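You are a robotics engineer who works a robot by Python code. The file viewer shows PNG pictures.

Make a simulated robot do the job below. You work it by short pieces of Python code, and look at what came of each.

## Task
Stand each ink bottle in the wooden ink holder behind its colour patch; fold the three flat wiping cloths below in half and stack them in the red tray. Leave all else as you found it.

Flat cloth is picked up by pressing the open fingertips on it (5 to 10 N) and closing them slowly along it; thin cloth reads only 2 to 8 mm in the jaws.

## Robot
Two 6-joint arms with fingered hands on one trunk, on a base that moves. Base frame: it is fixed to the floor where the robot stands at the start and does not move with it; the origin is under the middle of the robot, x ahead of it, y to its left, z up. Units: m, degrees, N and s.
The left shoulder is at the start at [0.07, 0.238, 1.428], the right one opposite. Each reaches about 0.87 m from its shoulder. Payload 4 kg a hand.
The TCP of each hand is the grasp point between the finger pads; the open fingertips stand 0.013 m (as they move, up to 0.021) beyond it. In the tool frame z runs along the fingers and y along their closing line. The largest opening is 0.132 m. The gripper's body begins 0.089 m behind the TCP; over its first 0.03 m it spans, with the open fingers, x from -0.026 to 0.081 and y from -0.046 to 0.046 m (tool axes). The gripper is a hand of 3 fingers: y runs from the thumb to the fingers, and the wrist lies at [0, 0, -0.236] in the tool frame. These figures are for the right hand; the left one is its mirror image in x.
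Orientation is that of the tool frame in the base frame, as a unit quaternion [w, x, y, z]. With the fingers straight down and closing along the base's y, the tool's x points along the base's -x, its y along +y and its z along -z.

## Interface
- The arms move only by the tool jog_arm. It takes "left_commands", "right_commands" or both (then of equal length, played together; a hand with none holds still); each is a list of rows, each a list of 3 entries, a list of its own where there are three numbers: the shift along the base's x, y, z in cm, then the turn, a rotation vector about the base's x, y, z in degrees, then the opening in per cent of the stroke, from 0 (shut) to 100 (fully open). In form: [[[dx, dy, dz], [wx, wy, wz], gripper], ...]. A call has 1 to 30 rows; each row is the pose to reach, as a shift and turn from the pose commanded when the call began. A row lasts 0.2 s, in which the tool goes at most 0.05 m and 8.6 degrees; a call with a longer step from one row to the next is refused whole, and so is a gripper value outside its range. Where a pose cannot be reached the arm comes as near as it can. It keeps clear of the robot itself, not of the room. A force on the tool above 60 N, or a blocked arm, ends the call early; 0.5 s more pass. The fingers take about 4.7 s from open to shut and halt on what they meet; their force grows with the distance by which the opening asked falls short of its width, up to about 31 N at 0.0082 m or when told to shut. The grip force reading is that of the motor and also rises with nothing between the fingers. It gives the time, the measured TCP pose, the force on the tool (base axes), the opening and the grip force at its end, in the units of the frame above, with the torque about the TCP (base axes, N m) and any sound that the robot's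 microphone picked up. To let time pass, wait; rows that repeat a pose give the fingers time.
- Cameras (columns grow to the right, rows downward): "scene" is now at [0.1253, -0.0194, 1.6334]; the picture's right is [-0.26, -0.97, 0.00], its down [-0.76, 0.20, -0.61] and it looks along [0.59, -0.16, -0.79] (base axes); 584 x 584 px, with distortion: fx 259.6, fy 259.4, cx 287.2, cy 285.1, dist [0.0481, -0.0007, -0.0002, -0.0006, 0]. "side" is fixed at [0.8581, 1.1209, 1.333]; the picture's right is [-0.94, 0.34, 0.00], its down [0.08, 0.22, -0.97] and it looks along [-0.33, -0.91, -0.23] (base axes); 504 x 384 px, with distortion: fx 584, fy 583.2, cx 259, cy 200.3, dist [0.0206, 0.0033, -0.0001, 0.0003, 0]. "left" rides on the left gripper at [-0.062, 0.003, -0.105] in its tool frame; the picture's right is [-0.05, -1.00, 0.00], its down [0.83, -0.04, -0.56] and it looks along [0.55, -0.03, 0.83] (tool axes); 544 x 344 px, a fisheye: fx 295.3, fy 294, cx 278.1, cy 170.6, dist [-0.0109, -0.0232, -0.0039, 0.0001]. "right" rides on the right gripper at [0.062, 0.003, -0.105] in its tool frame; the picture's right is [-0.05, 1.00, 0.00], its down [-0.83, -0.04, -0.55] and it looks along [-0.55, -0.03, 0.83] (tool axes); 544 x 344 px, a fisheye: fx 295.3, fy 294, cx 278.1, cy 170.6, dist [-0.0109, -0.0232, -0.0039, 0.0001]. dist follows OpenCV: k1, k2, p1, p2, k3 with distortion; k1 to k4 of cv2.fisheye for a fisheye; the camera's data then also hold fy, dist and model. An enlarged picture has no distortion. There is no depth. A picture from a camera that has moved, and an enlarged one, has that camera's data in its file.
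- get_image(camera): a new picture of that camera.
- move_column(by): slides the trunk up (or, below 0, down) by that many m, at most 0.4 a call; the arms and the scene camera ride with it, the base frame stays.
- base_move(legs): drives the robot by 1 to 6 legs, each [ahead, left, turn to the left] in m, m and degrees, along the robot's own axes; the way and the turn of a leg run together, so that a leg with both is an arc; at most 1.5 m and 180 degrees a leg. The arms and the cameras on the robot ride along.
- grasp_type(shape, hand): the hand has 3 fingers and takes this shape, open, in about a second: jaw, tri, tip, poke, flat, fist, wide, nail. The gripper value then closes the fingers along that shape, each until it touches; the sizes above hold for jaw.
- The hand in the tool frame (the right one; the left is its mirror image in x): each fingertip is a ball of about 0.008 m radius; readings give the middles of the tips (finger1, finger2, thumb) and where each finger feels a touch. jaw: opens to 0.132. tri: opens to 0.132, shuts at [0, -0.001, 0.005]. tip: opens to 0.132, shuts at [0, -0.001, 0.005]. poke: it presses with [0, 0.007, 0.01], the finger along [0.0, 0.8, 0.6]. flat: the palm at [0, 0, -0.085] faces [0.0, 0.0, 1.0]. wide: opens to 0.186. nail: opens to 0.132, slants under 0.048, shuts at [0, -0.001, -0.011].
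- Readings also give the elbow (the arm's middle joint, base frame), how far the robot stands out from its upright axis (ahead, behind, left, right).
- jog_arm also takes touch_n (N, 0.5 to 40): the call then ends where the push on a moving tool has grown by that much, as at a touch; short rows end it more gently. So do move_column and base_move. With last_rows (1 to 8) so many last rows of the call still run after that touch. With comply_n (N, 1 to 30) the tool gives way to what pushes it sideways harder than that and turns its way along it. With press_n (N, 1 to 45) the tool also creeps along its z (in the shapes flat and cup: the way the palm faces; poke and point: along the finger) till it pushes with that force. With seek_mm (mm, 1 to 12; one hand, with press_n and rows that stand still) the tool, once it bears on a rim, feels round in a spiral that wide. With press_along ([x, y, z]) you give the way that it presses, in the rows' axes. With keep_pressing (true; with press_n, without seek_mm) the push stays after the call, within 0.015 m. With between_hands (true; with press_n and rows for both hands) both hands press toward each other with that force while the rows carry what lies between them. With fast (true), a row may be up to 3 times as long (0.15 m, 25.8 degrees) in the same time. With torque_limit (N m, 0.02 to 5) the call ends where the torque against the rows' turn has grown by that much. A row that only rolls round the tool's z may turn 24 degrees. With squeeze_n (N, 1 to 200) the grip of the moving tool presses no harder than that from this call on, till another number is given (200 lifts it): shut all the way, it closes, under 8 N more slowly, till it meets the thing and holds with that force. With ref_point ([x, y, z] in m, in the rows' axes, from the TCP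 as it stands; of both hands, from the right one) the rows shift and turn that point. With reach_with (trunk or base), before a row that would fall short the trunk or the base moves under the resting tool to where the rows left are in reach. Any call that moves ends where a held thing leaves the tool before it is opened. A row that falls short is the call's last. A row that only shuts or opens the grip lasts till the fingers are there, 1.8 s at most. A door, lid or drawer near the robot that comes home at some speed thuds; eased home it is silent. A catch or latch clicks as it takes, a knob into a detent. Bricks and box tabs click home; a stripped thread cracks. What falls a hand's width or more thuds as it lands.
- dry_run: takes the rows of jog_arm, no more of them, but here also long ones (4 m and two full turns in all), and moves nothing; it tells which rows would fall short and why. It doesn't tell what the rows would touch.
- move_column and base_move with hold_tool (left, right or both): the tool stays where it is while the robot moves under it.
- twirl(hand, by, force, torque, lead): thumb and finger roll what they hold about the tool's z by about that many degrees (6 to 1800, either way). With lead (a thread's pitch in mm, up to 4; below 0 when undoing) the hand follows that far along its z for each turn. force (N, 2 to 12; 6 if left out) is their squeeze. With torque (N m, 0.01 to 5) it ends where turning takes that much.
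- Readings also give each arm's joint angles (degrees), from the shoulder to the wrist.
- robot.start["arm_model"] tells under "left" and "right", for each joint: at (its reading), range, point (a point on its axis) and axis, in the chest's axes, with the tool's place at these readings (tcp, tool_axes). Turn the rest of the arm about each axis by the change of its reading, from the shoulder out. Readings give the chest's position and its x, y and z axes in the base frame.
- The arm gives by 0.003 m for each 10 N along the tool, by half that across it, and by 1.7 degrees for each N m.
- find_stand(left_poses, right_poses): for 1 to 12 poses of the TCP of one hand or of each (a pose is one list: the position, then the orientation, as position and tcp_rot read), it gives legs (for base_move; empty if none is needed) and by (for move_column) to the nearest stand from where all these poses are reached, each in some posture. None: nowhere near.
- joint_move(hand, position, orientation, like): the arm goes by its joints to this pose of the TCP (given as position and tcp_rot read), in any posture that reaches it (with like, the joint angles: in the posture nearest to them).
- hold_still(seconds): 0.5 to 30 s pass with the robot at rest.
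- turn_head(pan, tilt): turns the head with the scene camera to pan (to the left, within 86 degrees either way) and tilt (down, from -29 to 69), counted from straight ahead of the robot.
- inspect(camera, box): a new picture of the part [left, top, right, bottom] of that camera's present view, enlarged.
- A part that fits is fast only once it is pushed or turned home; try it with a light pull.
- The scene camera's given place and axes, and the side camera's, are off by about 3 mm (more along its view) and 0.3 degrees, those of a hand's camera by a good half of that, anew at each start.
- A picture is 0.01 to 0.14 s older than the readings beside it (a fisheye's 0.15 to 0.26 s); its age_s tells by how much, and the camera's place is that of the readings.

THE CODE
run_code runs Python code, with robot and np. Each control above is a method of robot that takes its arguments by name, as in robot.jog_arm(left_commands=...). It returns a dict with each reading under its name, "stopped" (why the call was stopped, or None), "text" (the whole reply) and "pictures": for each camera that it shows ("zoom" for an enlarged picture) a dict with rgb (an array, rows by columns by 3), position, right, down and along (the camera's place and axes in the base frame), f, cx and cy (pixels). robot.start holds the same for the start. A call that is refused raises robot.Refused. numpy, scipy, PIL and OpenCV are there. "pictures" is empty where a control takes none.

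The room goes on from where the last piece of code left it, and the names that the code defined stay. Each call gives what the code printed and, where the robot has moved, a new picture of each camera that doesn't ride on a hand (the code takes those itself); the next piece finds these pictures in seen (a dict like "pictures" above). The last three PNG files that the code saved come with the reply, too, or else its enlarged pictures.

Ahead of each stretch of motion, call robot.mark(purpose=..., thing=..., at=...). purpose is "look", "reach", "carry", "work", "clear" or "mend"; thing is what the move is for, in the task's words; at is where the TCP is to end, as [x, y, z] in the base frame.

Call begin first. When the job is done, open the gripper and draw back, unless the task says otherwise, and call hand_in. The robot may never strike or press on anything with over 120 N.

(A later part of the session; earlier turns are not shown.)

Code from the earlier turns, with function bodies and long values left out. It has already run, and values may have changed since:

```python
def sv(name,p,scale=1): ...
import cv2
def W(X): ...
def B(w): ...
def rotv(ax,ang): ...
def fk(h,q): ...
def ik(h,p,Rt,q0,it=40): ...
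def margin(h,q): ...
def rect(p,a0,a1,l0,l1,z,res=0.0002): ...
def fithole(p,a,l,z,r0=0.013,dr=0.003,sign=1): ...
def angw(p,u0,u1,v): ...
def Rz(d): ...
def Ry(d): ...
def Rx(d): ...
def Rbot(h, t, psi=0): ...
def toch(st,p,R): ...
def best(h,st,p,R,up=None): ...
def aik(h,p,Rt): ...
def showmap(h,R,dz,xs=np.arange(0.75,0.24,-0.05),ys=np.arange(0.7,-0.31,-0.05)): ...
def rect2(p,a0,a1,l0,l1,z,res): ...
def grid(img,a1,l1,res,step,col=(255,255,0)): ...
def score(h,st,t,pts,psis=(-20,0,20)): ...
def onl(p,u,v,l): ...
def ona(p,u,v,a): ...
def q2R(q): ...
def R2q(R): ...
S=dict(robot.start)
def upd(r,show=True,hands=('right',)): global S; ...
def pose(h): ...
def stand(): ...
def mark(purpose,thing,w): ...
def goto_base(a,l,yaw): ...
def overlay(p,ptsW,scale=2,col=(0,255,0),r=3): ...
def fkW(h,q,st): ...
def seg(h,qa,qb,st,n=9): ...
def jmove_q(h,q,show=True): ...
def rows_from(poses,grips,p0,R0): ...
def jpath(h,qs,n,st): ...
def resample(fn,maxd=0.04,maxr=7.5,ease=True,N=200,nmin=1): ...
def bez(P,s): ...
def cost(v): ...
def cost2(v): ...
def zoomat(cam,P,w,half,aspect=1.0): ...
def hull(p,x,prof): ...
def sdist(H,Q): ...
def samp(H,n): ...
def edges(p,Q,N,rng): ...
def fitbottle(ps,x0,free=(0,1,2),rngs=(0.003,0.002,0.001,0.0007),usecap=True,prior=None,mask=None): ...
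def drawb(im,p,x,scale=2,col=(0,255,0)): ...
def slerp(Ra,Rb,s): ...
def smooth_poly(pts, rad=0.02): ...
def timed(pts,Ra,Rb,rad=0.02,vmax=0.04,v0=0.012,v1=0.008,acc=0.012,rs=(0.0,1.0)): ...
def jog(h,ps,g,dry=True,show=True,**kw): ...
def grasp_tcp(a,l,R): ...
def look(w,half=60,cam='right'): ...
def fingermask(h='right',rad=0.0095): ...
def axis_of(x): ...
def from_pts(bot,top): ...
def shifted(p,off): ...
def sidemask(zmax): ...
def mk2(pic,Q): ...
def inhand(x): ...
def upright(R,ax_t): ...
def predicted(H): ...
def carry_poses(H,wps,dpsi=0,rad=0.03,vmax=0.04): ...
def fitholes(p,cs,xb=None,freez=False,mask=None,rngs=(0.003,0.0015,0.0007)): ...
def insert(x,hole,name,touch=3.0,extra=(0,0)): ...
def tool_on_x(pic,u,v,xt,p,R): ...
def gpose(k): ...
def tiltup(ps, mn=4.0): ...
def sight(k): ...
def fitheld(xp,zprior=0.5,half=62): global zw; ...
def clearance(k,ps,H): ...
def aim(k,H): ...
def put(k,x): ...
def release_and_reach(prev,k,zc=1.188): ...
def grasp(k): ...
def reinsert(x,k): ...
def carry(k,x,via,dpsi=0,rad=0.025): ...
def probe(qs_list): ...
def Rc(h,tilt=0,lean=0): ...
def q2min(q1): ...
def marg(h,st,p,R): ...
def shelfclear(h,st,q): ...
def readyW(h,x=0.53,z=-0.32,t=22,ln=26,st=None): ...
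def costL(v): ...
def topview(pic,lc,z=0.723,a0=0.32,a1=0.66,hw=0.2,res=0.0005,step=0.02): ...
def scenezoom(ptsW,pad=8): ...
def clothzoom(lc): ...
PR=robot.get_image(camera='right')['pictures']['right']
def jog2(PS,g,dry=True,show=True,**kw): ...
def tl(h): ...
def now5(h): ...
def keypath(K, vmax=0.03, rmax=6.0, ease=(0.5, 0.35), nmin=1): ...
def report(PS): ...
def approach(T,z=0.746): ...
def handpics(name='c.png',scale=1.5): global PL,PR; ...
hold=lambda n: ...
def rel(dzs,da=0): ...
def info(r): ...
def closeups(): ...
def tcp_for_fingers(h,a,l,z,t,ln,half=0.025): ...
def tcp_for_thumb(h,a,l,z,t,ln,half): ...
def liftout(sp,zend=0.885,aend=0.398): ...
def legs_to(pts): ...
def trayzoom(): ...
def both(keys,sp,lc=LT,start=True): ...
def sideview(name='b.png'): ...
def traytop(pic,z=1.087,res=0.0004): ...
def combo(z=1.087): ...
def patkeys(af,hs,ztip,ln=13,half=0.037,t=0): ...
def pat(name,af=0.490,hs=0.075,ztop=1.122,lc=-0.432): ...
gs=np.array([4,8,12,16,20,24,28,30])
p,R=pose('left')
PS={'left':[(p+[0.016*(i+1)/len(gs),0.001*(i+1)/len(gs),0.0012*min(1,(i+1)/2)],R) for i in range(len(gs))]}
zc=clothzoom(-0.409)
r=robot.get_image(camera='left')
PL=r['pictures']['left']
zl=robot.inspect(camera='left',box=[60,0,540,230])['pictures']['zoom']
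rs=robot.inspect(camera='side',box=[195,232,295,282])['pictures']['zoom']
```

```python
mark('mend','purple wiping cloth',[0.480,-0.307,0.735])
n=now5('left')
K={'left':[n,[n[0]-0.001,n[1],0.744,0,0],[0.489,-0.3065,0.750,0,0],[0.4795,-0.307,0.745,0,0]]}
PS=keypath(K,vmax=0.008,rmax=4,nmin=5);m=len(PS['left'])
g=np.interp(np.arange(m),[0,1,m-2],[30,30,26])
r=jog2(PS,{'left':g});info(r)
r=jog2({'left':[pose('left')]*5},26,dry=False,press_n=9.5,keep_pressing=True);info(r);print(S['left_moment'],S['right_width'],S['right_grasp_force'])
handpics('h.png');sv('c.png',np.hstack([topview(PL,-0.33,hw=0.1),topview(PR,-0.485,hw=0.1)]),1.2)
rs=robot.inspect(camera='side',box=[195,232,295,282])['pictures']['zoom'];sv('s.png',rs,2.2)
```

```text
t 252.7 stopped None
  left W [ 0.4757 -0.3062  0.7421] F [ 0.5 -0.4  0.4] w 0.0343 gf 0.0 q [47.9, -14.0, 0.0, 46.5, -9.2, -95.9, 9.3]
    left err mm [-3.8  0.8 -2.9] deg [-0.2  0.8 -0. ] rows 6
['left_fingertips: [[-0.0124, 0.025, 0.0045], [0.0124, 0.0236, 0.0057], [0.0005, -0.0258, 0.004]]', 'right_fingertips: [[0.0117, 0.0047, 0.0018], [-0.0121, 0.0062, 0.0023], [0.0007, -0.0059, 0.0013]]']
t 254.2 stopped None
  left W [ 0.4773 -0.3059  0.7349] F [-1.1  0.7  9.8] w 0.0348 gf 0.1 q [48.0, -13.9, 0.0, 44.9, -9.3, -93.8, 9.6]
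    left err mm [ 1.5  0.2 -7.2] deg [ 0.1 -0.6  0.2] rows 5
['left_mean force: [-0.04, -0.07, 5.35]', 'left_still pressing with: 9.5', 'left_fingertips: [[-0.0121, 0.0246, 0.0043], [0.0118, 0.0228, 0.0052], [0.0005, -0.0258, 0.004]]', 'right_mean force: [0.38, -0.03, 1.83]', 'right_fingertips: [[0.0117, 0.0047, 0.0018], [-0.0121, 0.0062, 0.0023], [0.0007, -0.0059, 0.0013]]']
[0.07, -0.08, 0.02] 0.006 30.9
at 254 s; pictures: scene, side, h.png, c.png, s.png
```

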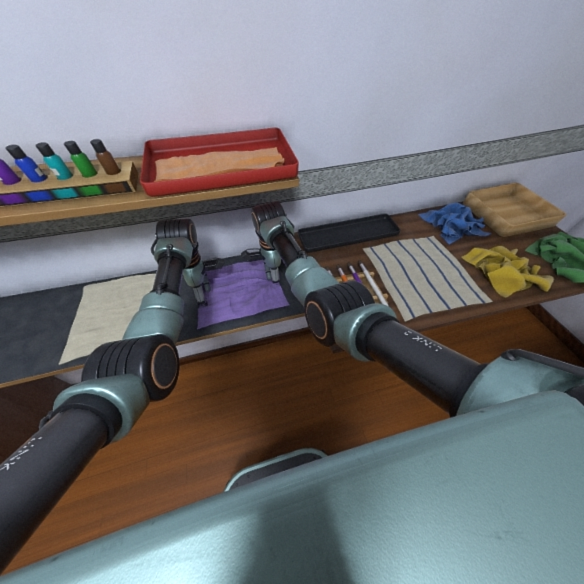

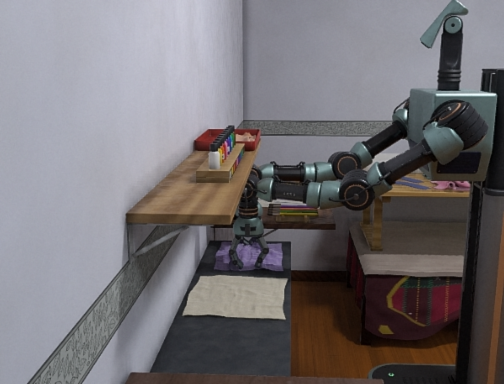

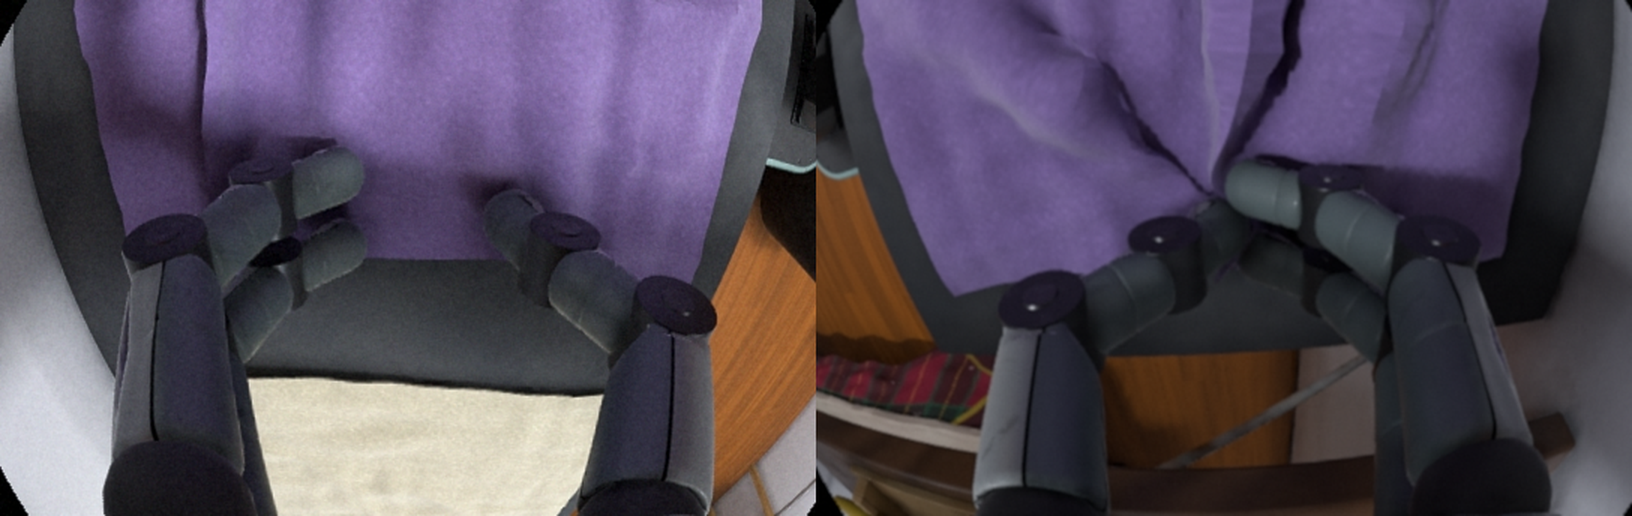

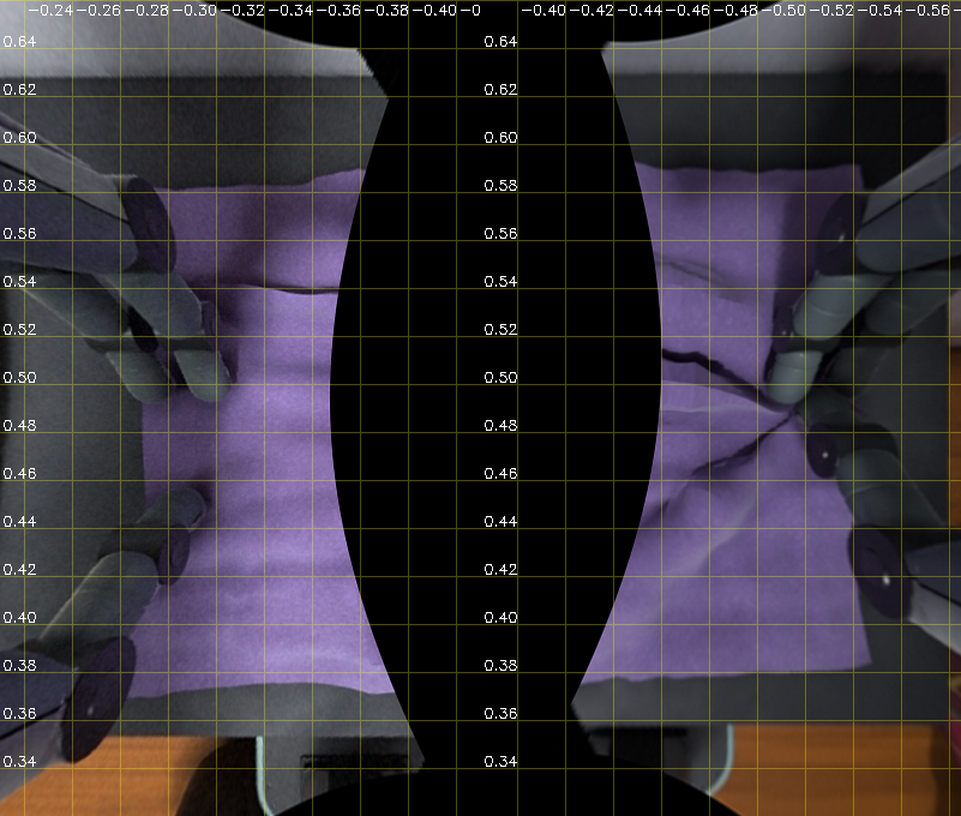

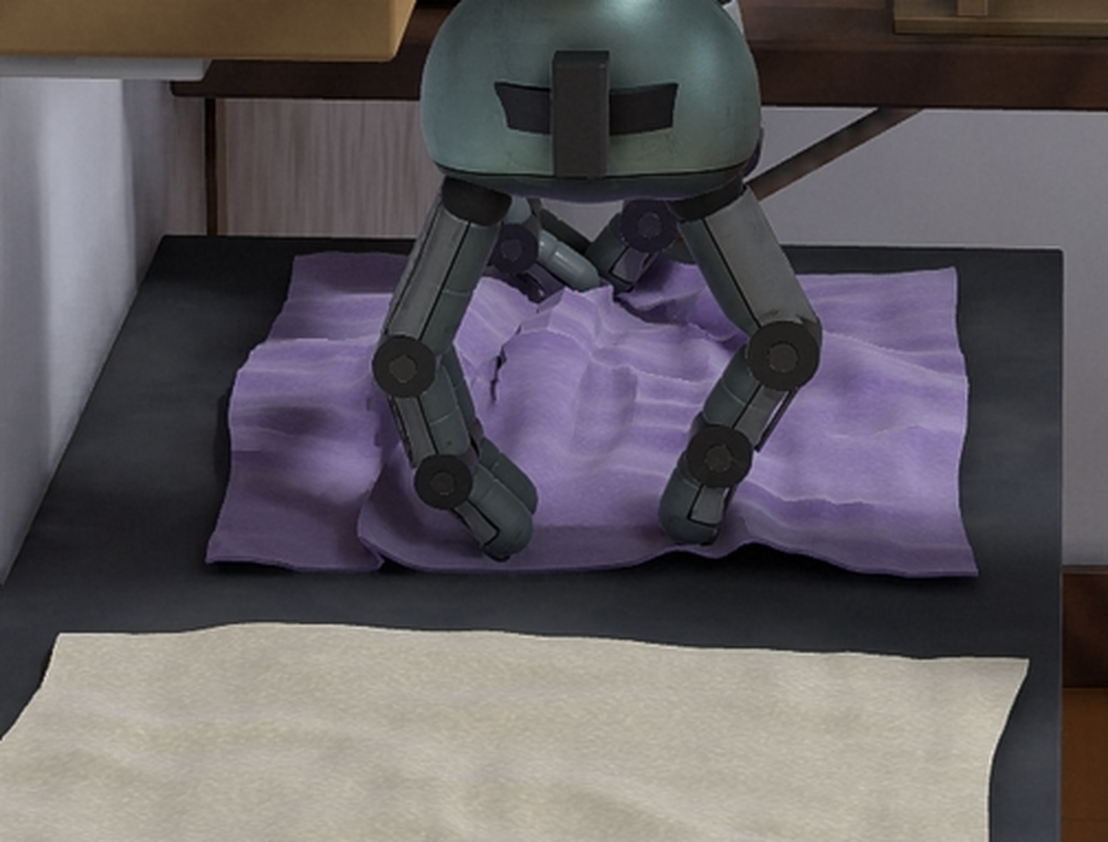

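```python
Z=[robot.inspect(camera='left',box=b)['pictures']['zoom'] for b in ([60,0,220,150],[200,0,360,150],[340,0,520,150])]
ims=[rect2(z,0.36,0.60,-0.375,-0.295,0.724,0.00015).astype(np.float32) for z in Z]
acc=np.zeros_like(ims[0]);
for im in ims:
    m=(im.sum(2)>40);m=cv2.erode(m.astype(np.uint8),np.ones((9,9)))>0;acc[m]=im[m]
gI=acc.mean(2);hp=cv2.GaussianBlur(gI,(0,0),1.5)/(cv2.GaussianBlur(gI,(0,0),14)+1)
o=np.clip(128+(hp-1)*1800,0,255).astype(np.uint8)
out=np.hstack([grid(acc.astype(np.uint8),0.60,-0.295,0.00015,0.02),np.dstack([o]*3)])
sv('tex.png',np.rot90(out).copy(),1)
rs=robot.inspect(camera='side',box=[210,252,250,276])['pictures']['zoom'];rs2=robot.inspect(camera='side',box=[245,252,285,276])['pictures']['zoom']
sv('s.png',(np.clip(np.hstack([rs['rgb'],rs2['rgb']])/255.,0,1)**0.6*255).astype(np.uint8),1.5)
```

```text
at 254 s; pictures: tex.png, s.png
```

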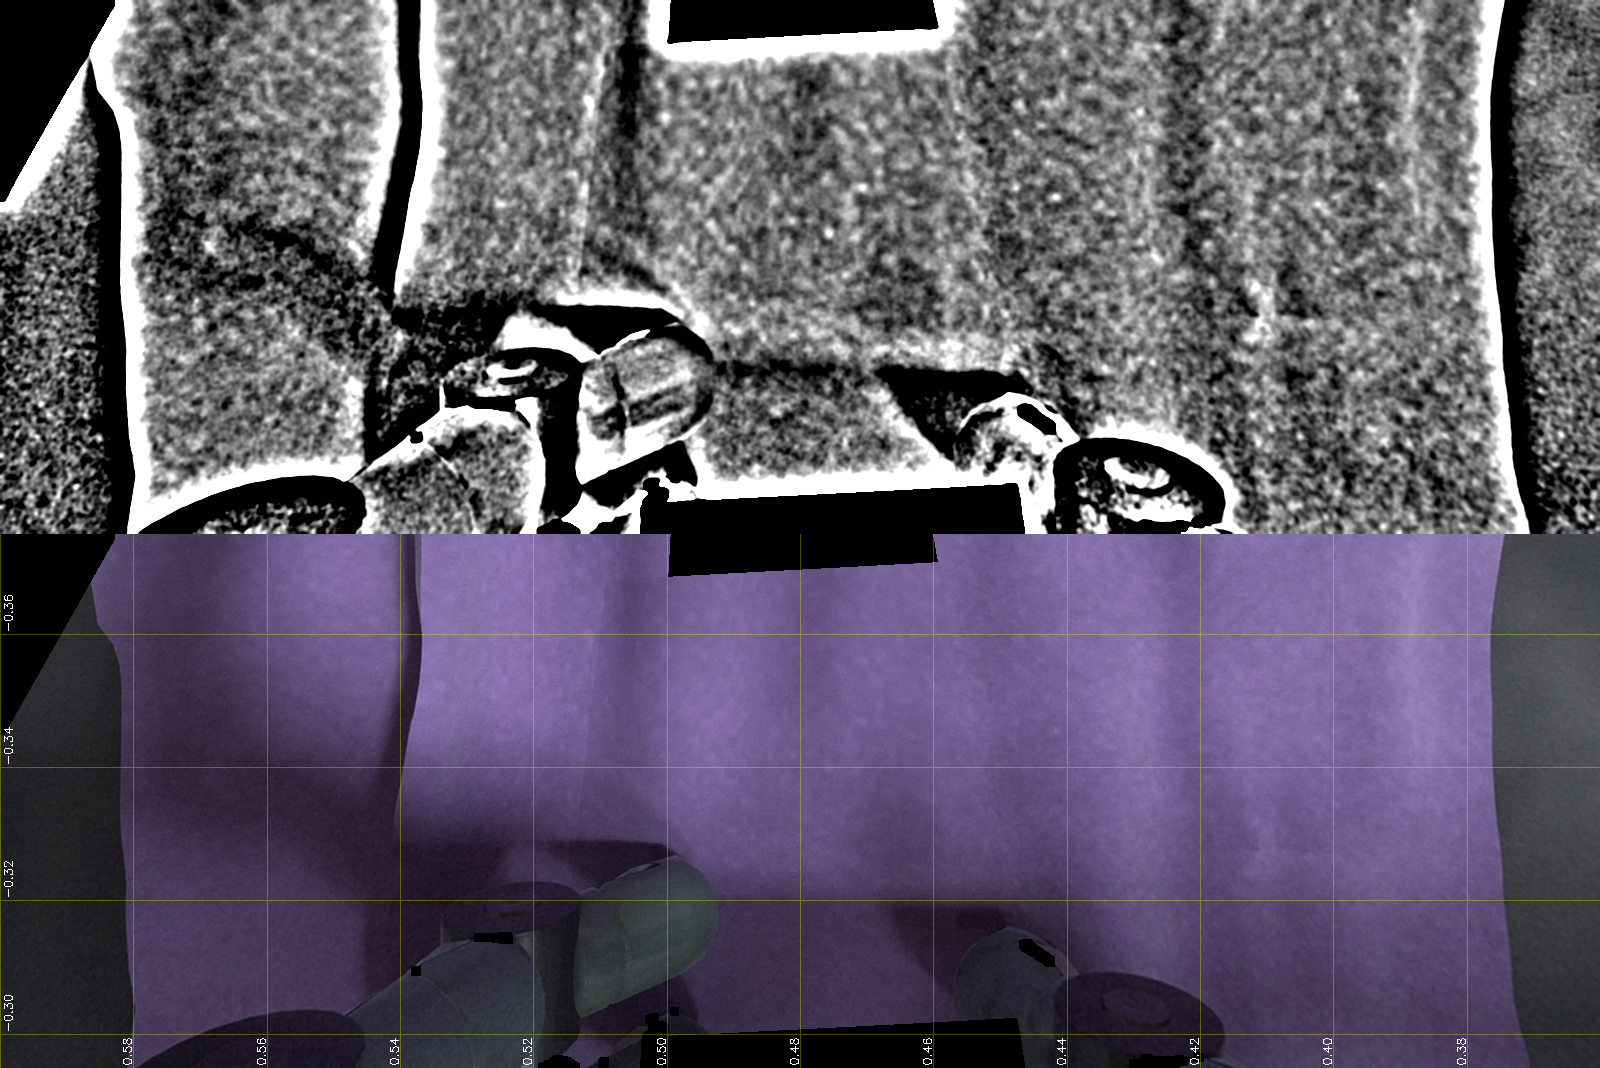

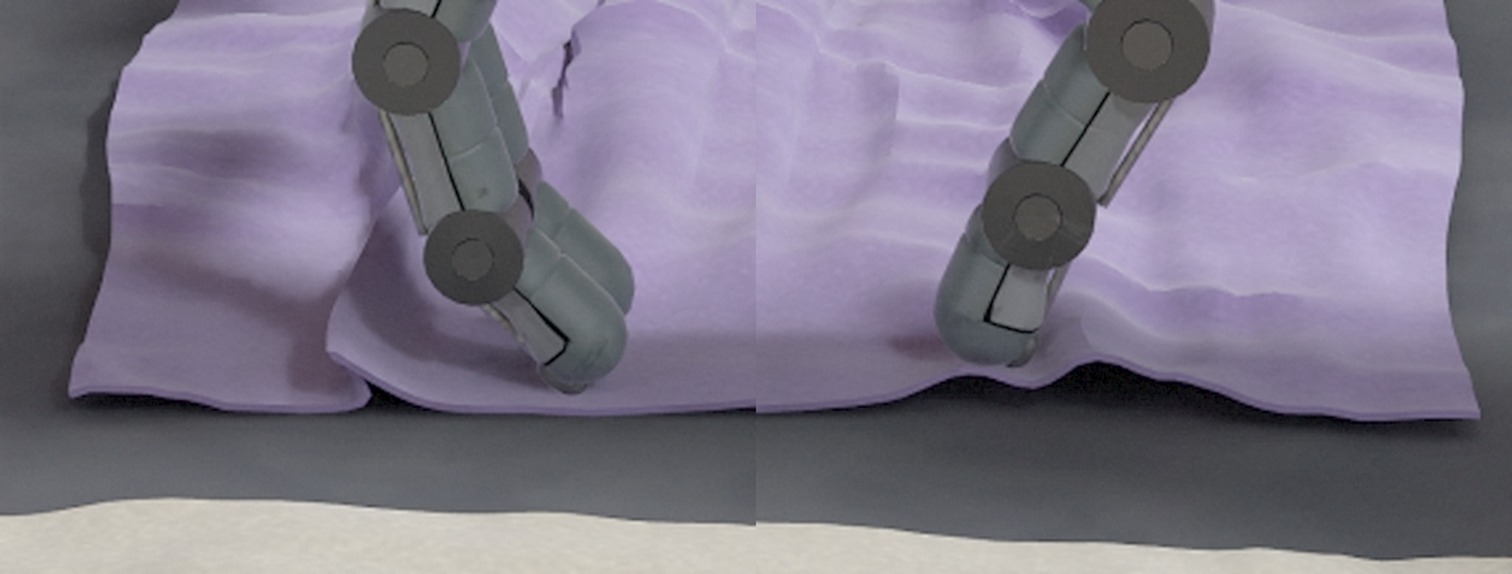

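```python
mark('work','purple wiping cloth',[0.480,-0.306,0.735])
gs=np.r_[np.arange(23.5,8,-2.5),5,0,0]
p,R=pose('left')
PS={'left':[(p+[0.0003*(i+1),0,0],R) for i in range(len(gs))]}
r=jog2(PS,gs,dry=False,press_n=9.5);info(r);print(S['left_moment'],S['right_width'],S['right_grasp_force'])
handpics('h.png');sv('c.png',np.hstack([topview(PL,-0.33,hw=0.1),topview(PR,-0.485,hw=0.1)]),1.2)
rs=robot.inspect(camera='side',box=[195,232,295,282])['pictures']['zoom'];sv('s.png',rs,2.2)
```

```text
t 258.0 stopped None
  left W [ 0.4808 -0.3064  0.7325] F [ 1.5 -1.   8.8] w 0.0086 gf 30.9 q [49.1, -13.8, 0.0, 42.7, -9.1, -92.6, 9.9]
    left err mm [ 0.6 -0.4 -2.4] deg [ 0.1 -0.1 -0. ] rows 10
['left_fingertips: [[-0.0121, 0.0073, 0.0033], [0.0118, 0.007, 0.0029], [0.0003, -0.0068, 0.0003]]', 'right_fingertips: [[0.0117, 0.0047, 0.0018], [-0.0121, 0.0062, 0.0023], [0.0007, -0.0059, 0.0013]]']
[0.06, 0.04, 0.02] 0.006 30.7
at 258 s; pictures: scene, side, h.png, c.png, s.png
```

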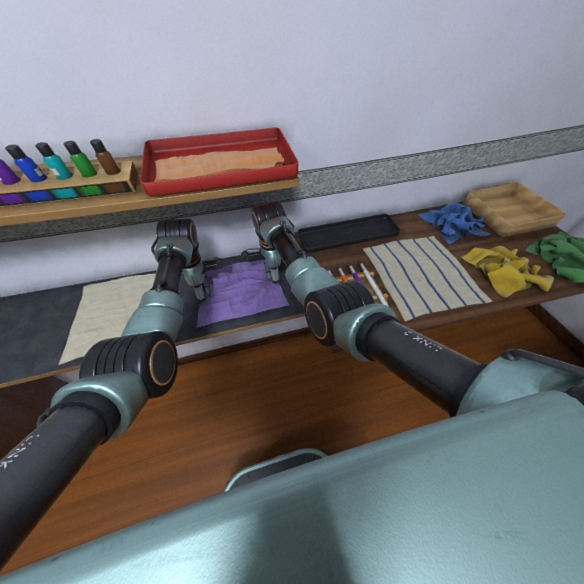

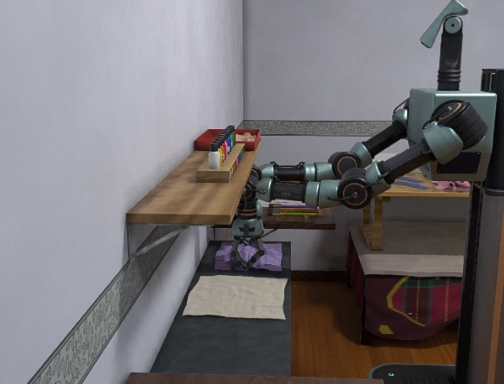

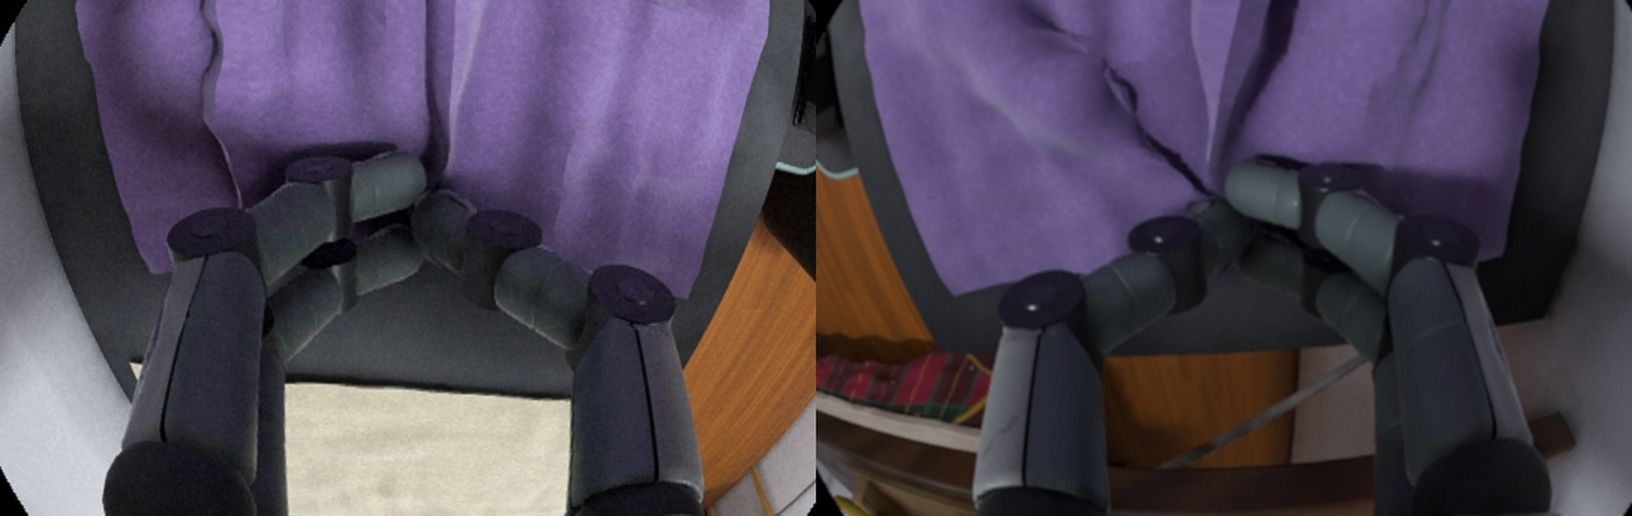

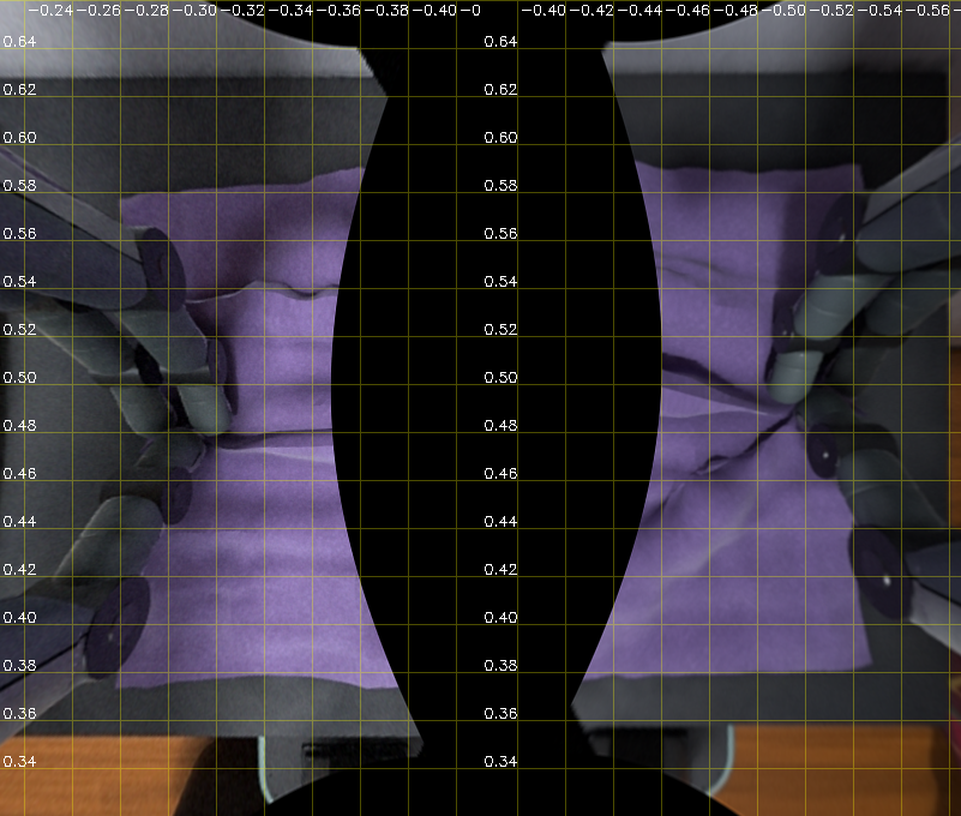

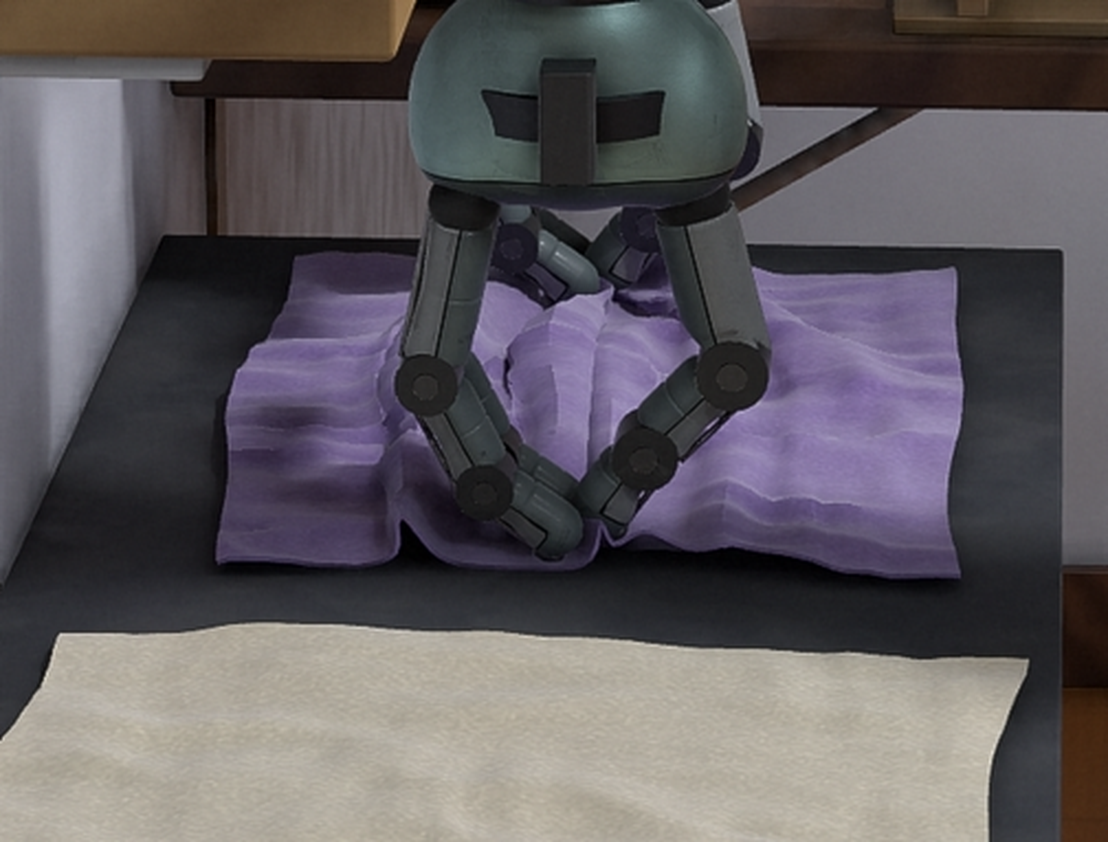

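```python
mark('work','purple wiping cloth',[0.483,-0.303,0.77])
K={'left':[now5('left'),[0.4815,-0.3058,0.745,1,1],[0.483,-0.3035,0.770,11,11]],
   'right':[now5('right'),[0.492,-0.5212,0.745,2,1],[0.486,-0.5235,0.770,11,11]]}
PS=keypath(K,vmax=0.009,rmax=3.5);report(PS)
r=jog2(PS,0);info(r)
handpics('h.png');sv('c.png',np.hstack([topview(PL,-0.33,hw=0.1),topview(PR,-0.485,hw=0.1)]),1.2)
rs=robot.inspect(camera='side',box=[195,222,295,282])['pictures']['zoom'];sv('s.png',rs,2.2)
```

```text
left margin [8, 8, 7, 6, 6, 6, 7] shelf mm [34, 27, 20, 14, 11, 11, 12]
right margin [11, 11, 10, 9, 9, 9, 9] shelf mm [32, 26, 20, 15, 12, 11, 11]
t 260.5 stopped None
  left W [ 0.4812 -0.3029  0.7648] F [ 0.8 -1.2  0.5] w 0.0079 gf 31.0 q [36.9, -10.9, 0.0, 69.3, 1.2, -95.1, 4.3]
  right W [ 0.4873 -0.5226  0.7694] F [ 0.1  0.9 -0.2] w 0.0055 gf 30.9 q [37.3, -9.8, 0.0, 69.7, 2.2, -95.1, 4.8]
    left err mm [-1.8  0.6 -5.2] deg [ 0.   0.4 -0.3] rows 7
    right err mm [ 1.3  0.9 -0.6] deg [ 0.1 -0.1  0.1] rows 7
['left_fingertips: [[-0.0121, 0.0073, 0.0033], [0.012, 0.0058, 0.0034], [0.0003, -0.0068, 0.0003]]', 'right_fingertips: [[0.0122, 0.0039, 0.0023], [-0.0128, 0.0067, 0.0036], [0.0007, -0.0059, 0.0013]]']
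at 261 s; pictures: scene, side, h.png, c.png, s.png
```

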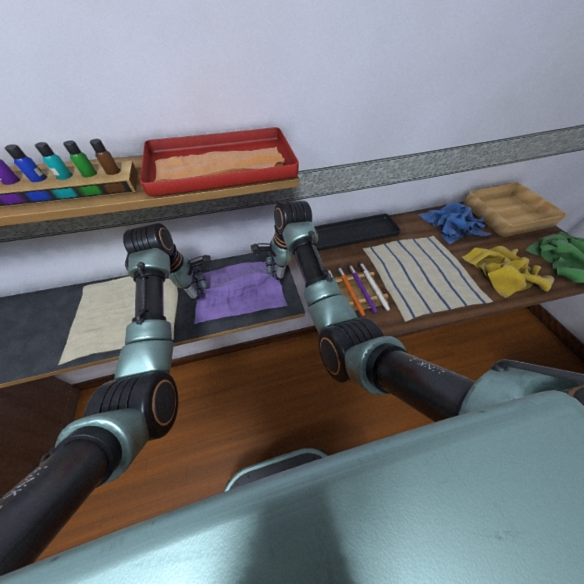

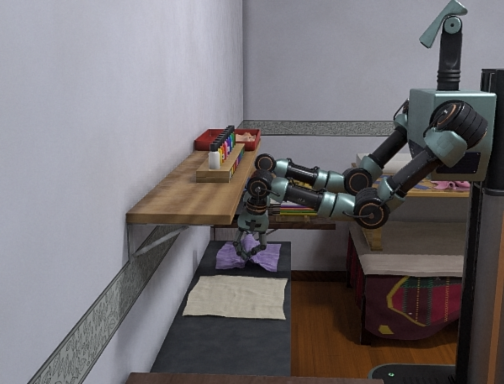

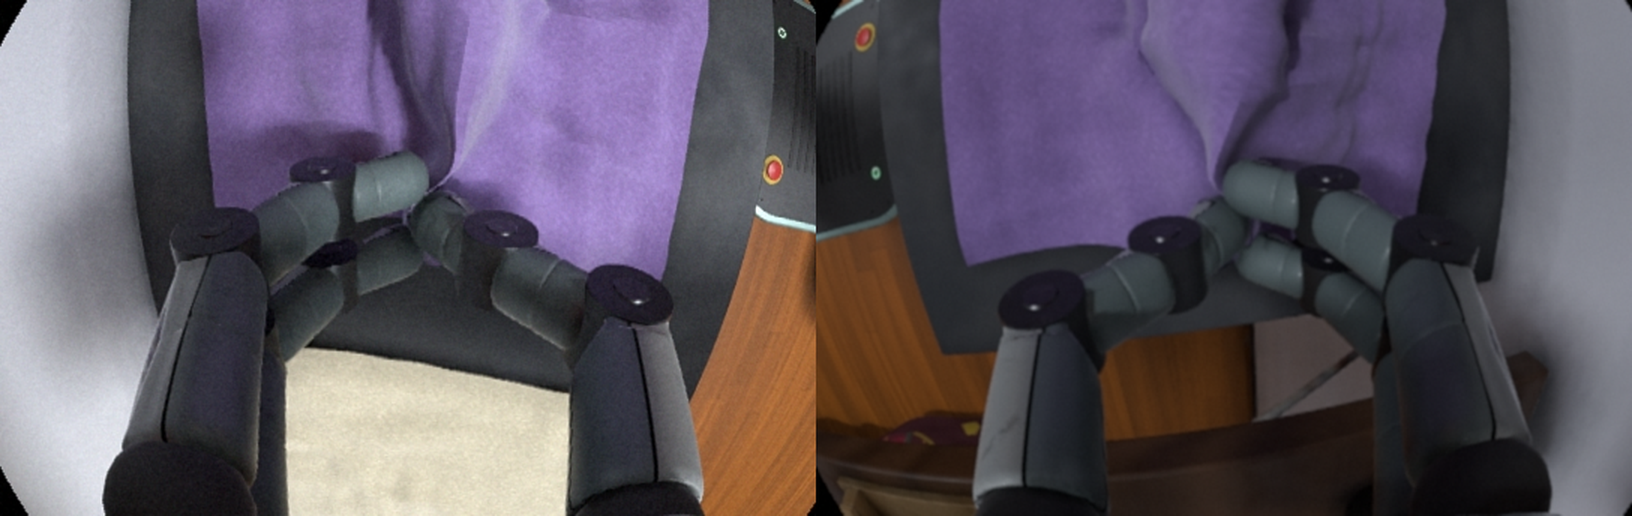

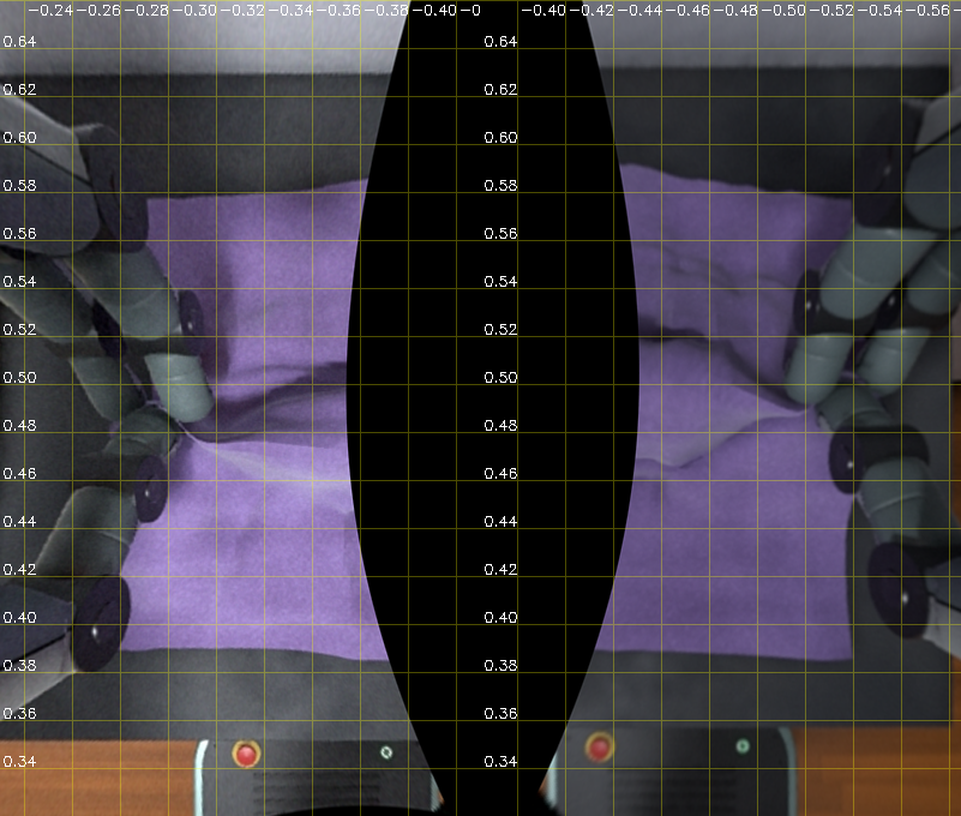

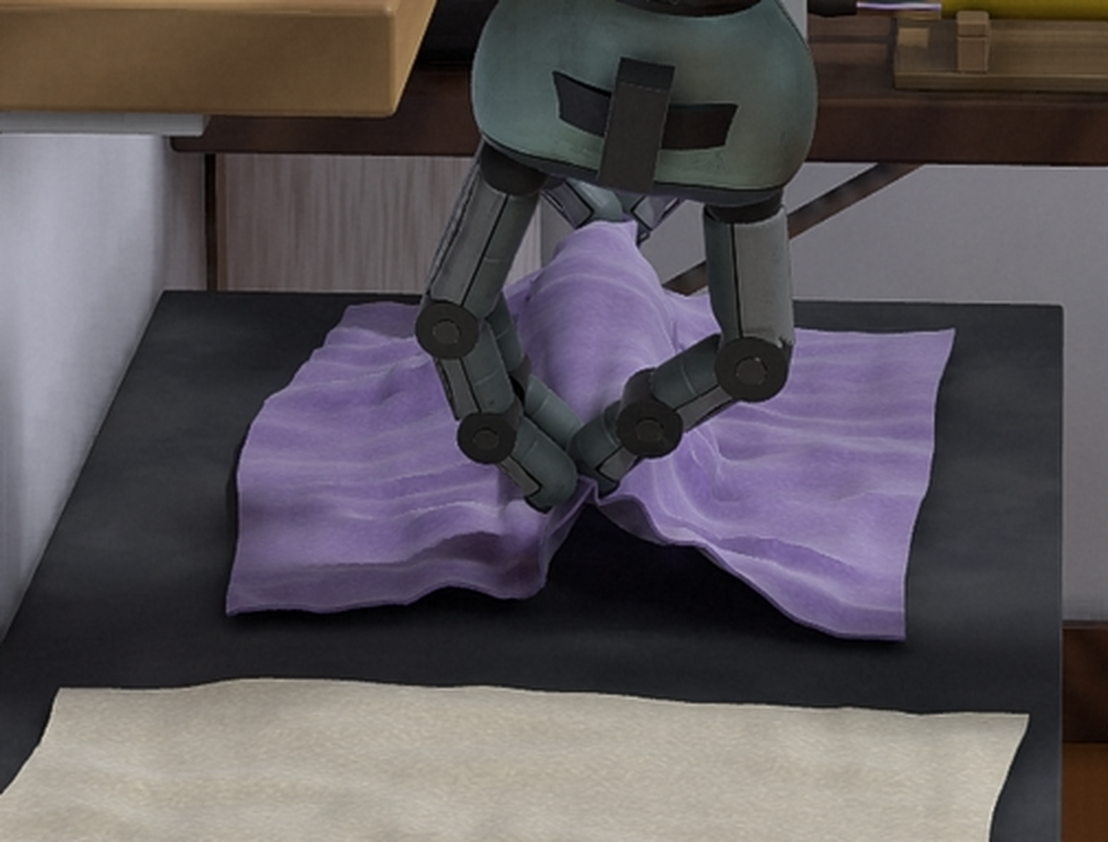

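```python
PS=liftout(0.226);report(PS)
mark('work','purple wiping cloth',PS['left'][-1][0])
r=jog2(PS,0);info(r);print(S['stands out'],stand())
rs=robot.inspect(camera='side',box=[225,185,325,285])['pictures']['zoom'];sv('s.png',rs,2)
zc=scenezoom([[a,l,z] for a in (0.36,0.45) for l in (-0.25,-0.57) for z in (0.76,0.90)]);sv('c2.png',zc,1.6)
```

```text
left margin [7, 8, 8, 9, 9, 9, 8, 9, 9, 9, 7, 6] shelf mm [16, 16, 18, 21, 24, 32, 40, 45, 51, 60, 69, 74]
right margin [10, 10, 10, 11, 11, 11, 10, 10, 11, 9, 7, 7] shelf mm [13, 14, 16, 19, 23, 32, 40, 45, 52, 60, 69, 74]
t 263.5 stopped None
  left W [ 0.3979 -0.2988  0.8848] F [ 0.3 -2.3  0.4] w 0.0077 gf 30.7 q [22.3, -6.2, 0.0, 111.7, 20.9, -109.0, 6.5]
  right W [ 0.3974 -0.5245  0.8854] F [-0.2  2.1  0.2] w 0.0053 gf 31.0 q [22.0, -4.8, 0.0, 112.5, 22.1, -109.0, 7.6]
    left err mm [-0.1 -0.3 -0.2] deg [ 0.3  0.2 -0.1] rows 12
    right err mm [-0.6 -0.   0.4] deg [-0.2  0.2 -0.1] rows 12
['left_fingertips: [[-0.0121, 0.0073, 0.0033], [0.012, 0.0058, 0.0034], [-0.0001, -0.0048, -0.0002]]', 'right_fingertips: [[0.0122, 0.0039, 0.0023], [-0.0128, 0.0067, 0.0036], [0.0007, -0.0059, 0.0013]]']
[0.59, 0.27, 0.3, 0.3] (np.float64(-0.15288898332783243), np.float64(-0.4114464834908445), np.float64(0.33032951128677907), np.float64(1.1672))
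at 264 s; pictures: scene, side, s.png, c2.png
```

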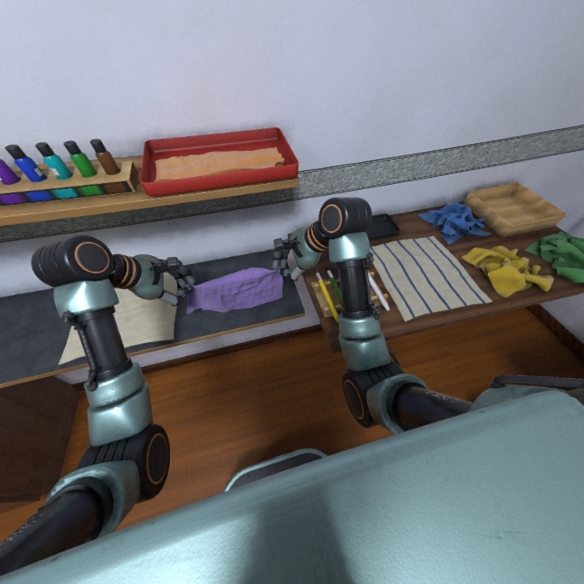

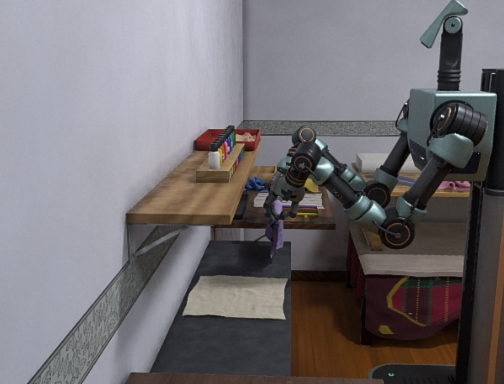

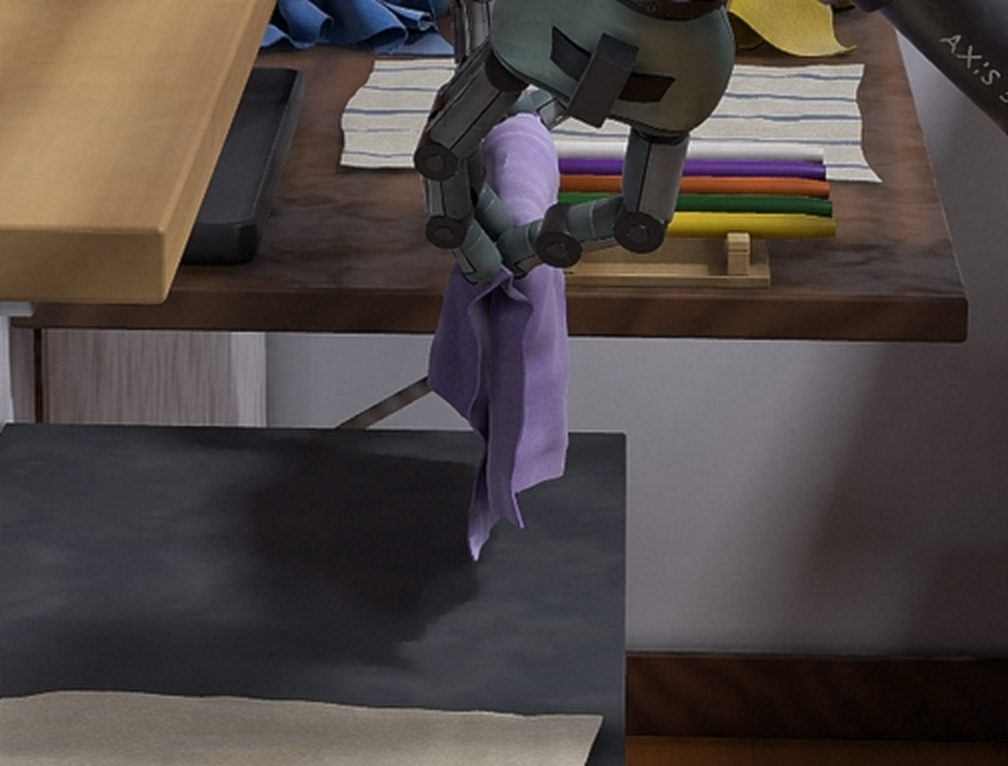

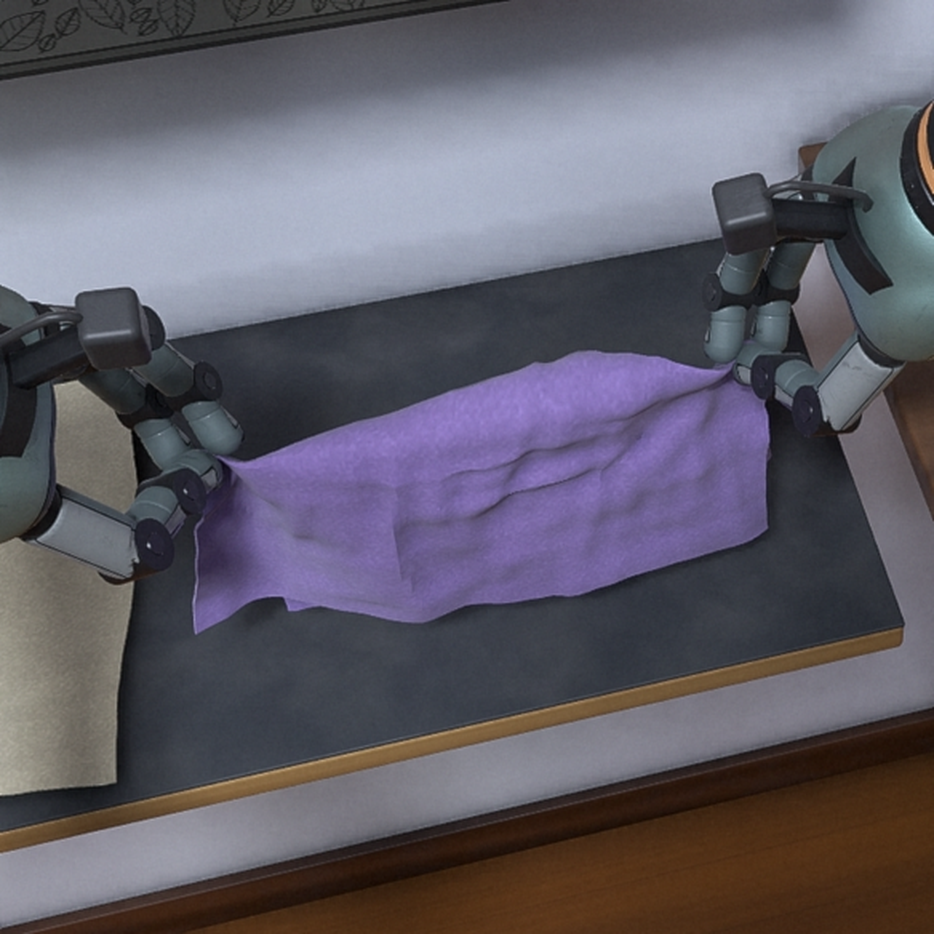

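```python
mark('carry','purple wiping cloth',[0.58,-0.32,1.24])
assert S['stands out'][0]+stand()[0]<0.445
r=upd(robot.move_column(by=0.32));print(stand())
r=upd(robot.base_move(legs=legs_to([(-0.183,-0.433)])));print(stand(),S['stands out'],now5('left'),now5('right'))
rs=robot.inspect(camera='side',box=[245,90,315,160])['pictures']['zoom'];sv('s.png',rs,2)
zc=scenezoom([[a,l,z] for a in (0.33,0.42) for l in (-0.27,-0.59) for z in (1.08,1.22)]);sv('c2.png',zc,1.6)
handpics('h.png')
```

```text
t 268.2 stopped None
  right W [ 0.3978 -0.5249  1.2042] F [-0.1  2.1  0.1] w 0.0043 gf 31.1 q [21.7, -4.7, 0.0, 112.5, 22.3, -108.9, 7.5]
(np.float64(-0.15173403979728642), np.float64(-0.41160805527442673), np.float64(0.33032951128677907), np.float64(1.4875))
t 269.8 stopped None
  right W [ 0.3691 -0.5489  1.206 ] F [-0.1  1.7 -0.1] w 0.0043 gf 30.7 q [21.7, -4.8, 0.0, 112.7, 22.1, -109.1, 7.5]
(np.float64(-0.18071919996603383), np.float64(-0.43597012599906054), np.float64(0.31975599525668785), np.float64(1.4875)) [0.59, 0.27, 0.3, 0.3] [np.float64(0.3695600738328871), np.float64(-0.32319370635677774), np.float64(1.2062), np.float64(24.143728730971855), np.float64(25.908784248865725)] [np.float64(0.3691191260913741), np.float64(-0.548909291917654), np.float64(1.206), np.float64(23.95820726412374), np.float64(25.85018919470107)]
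at 271 s; pictures: scene, side, s.png, c2.png, h.png
```

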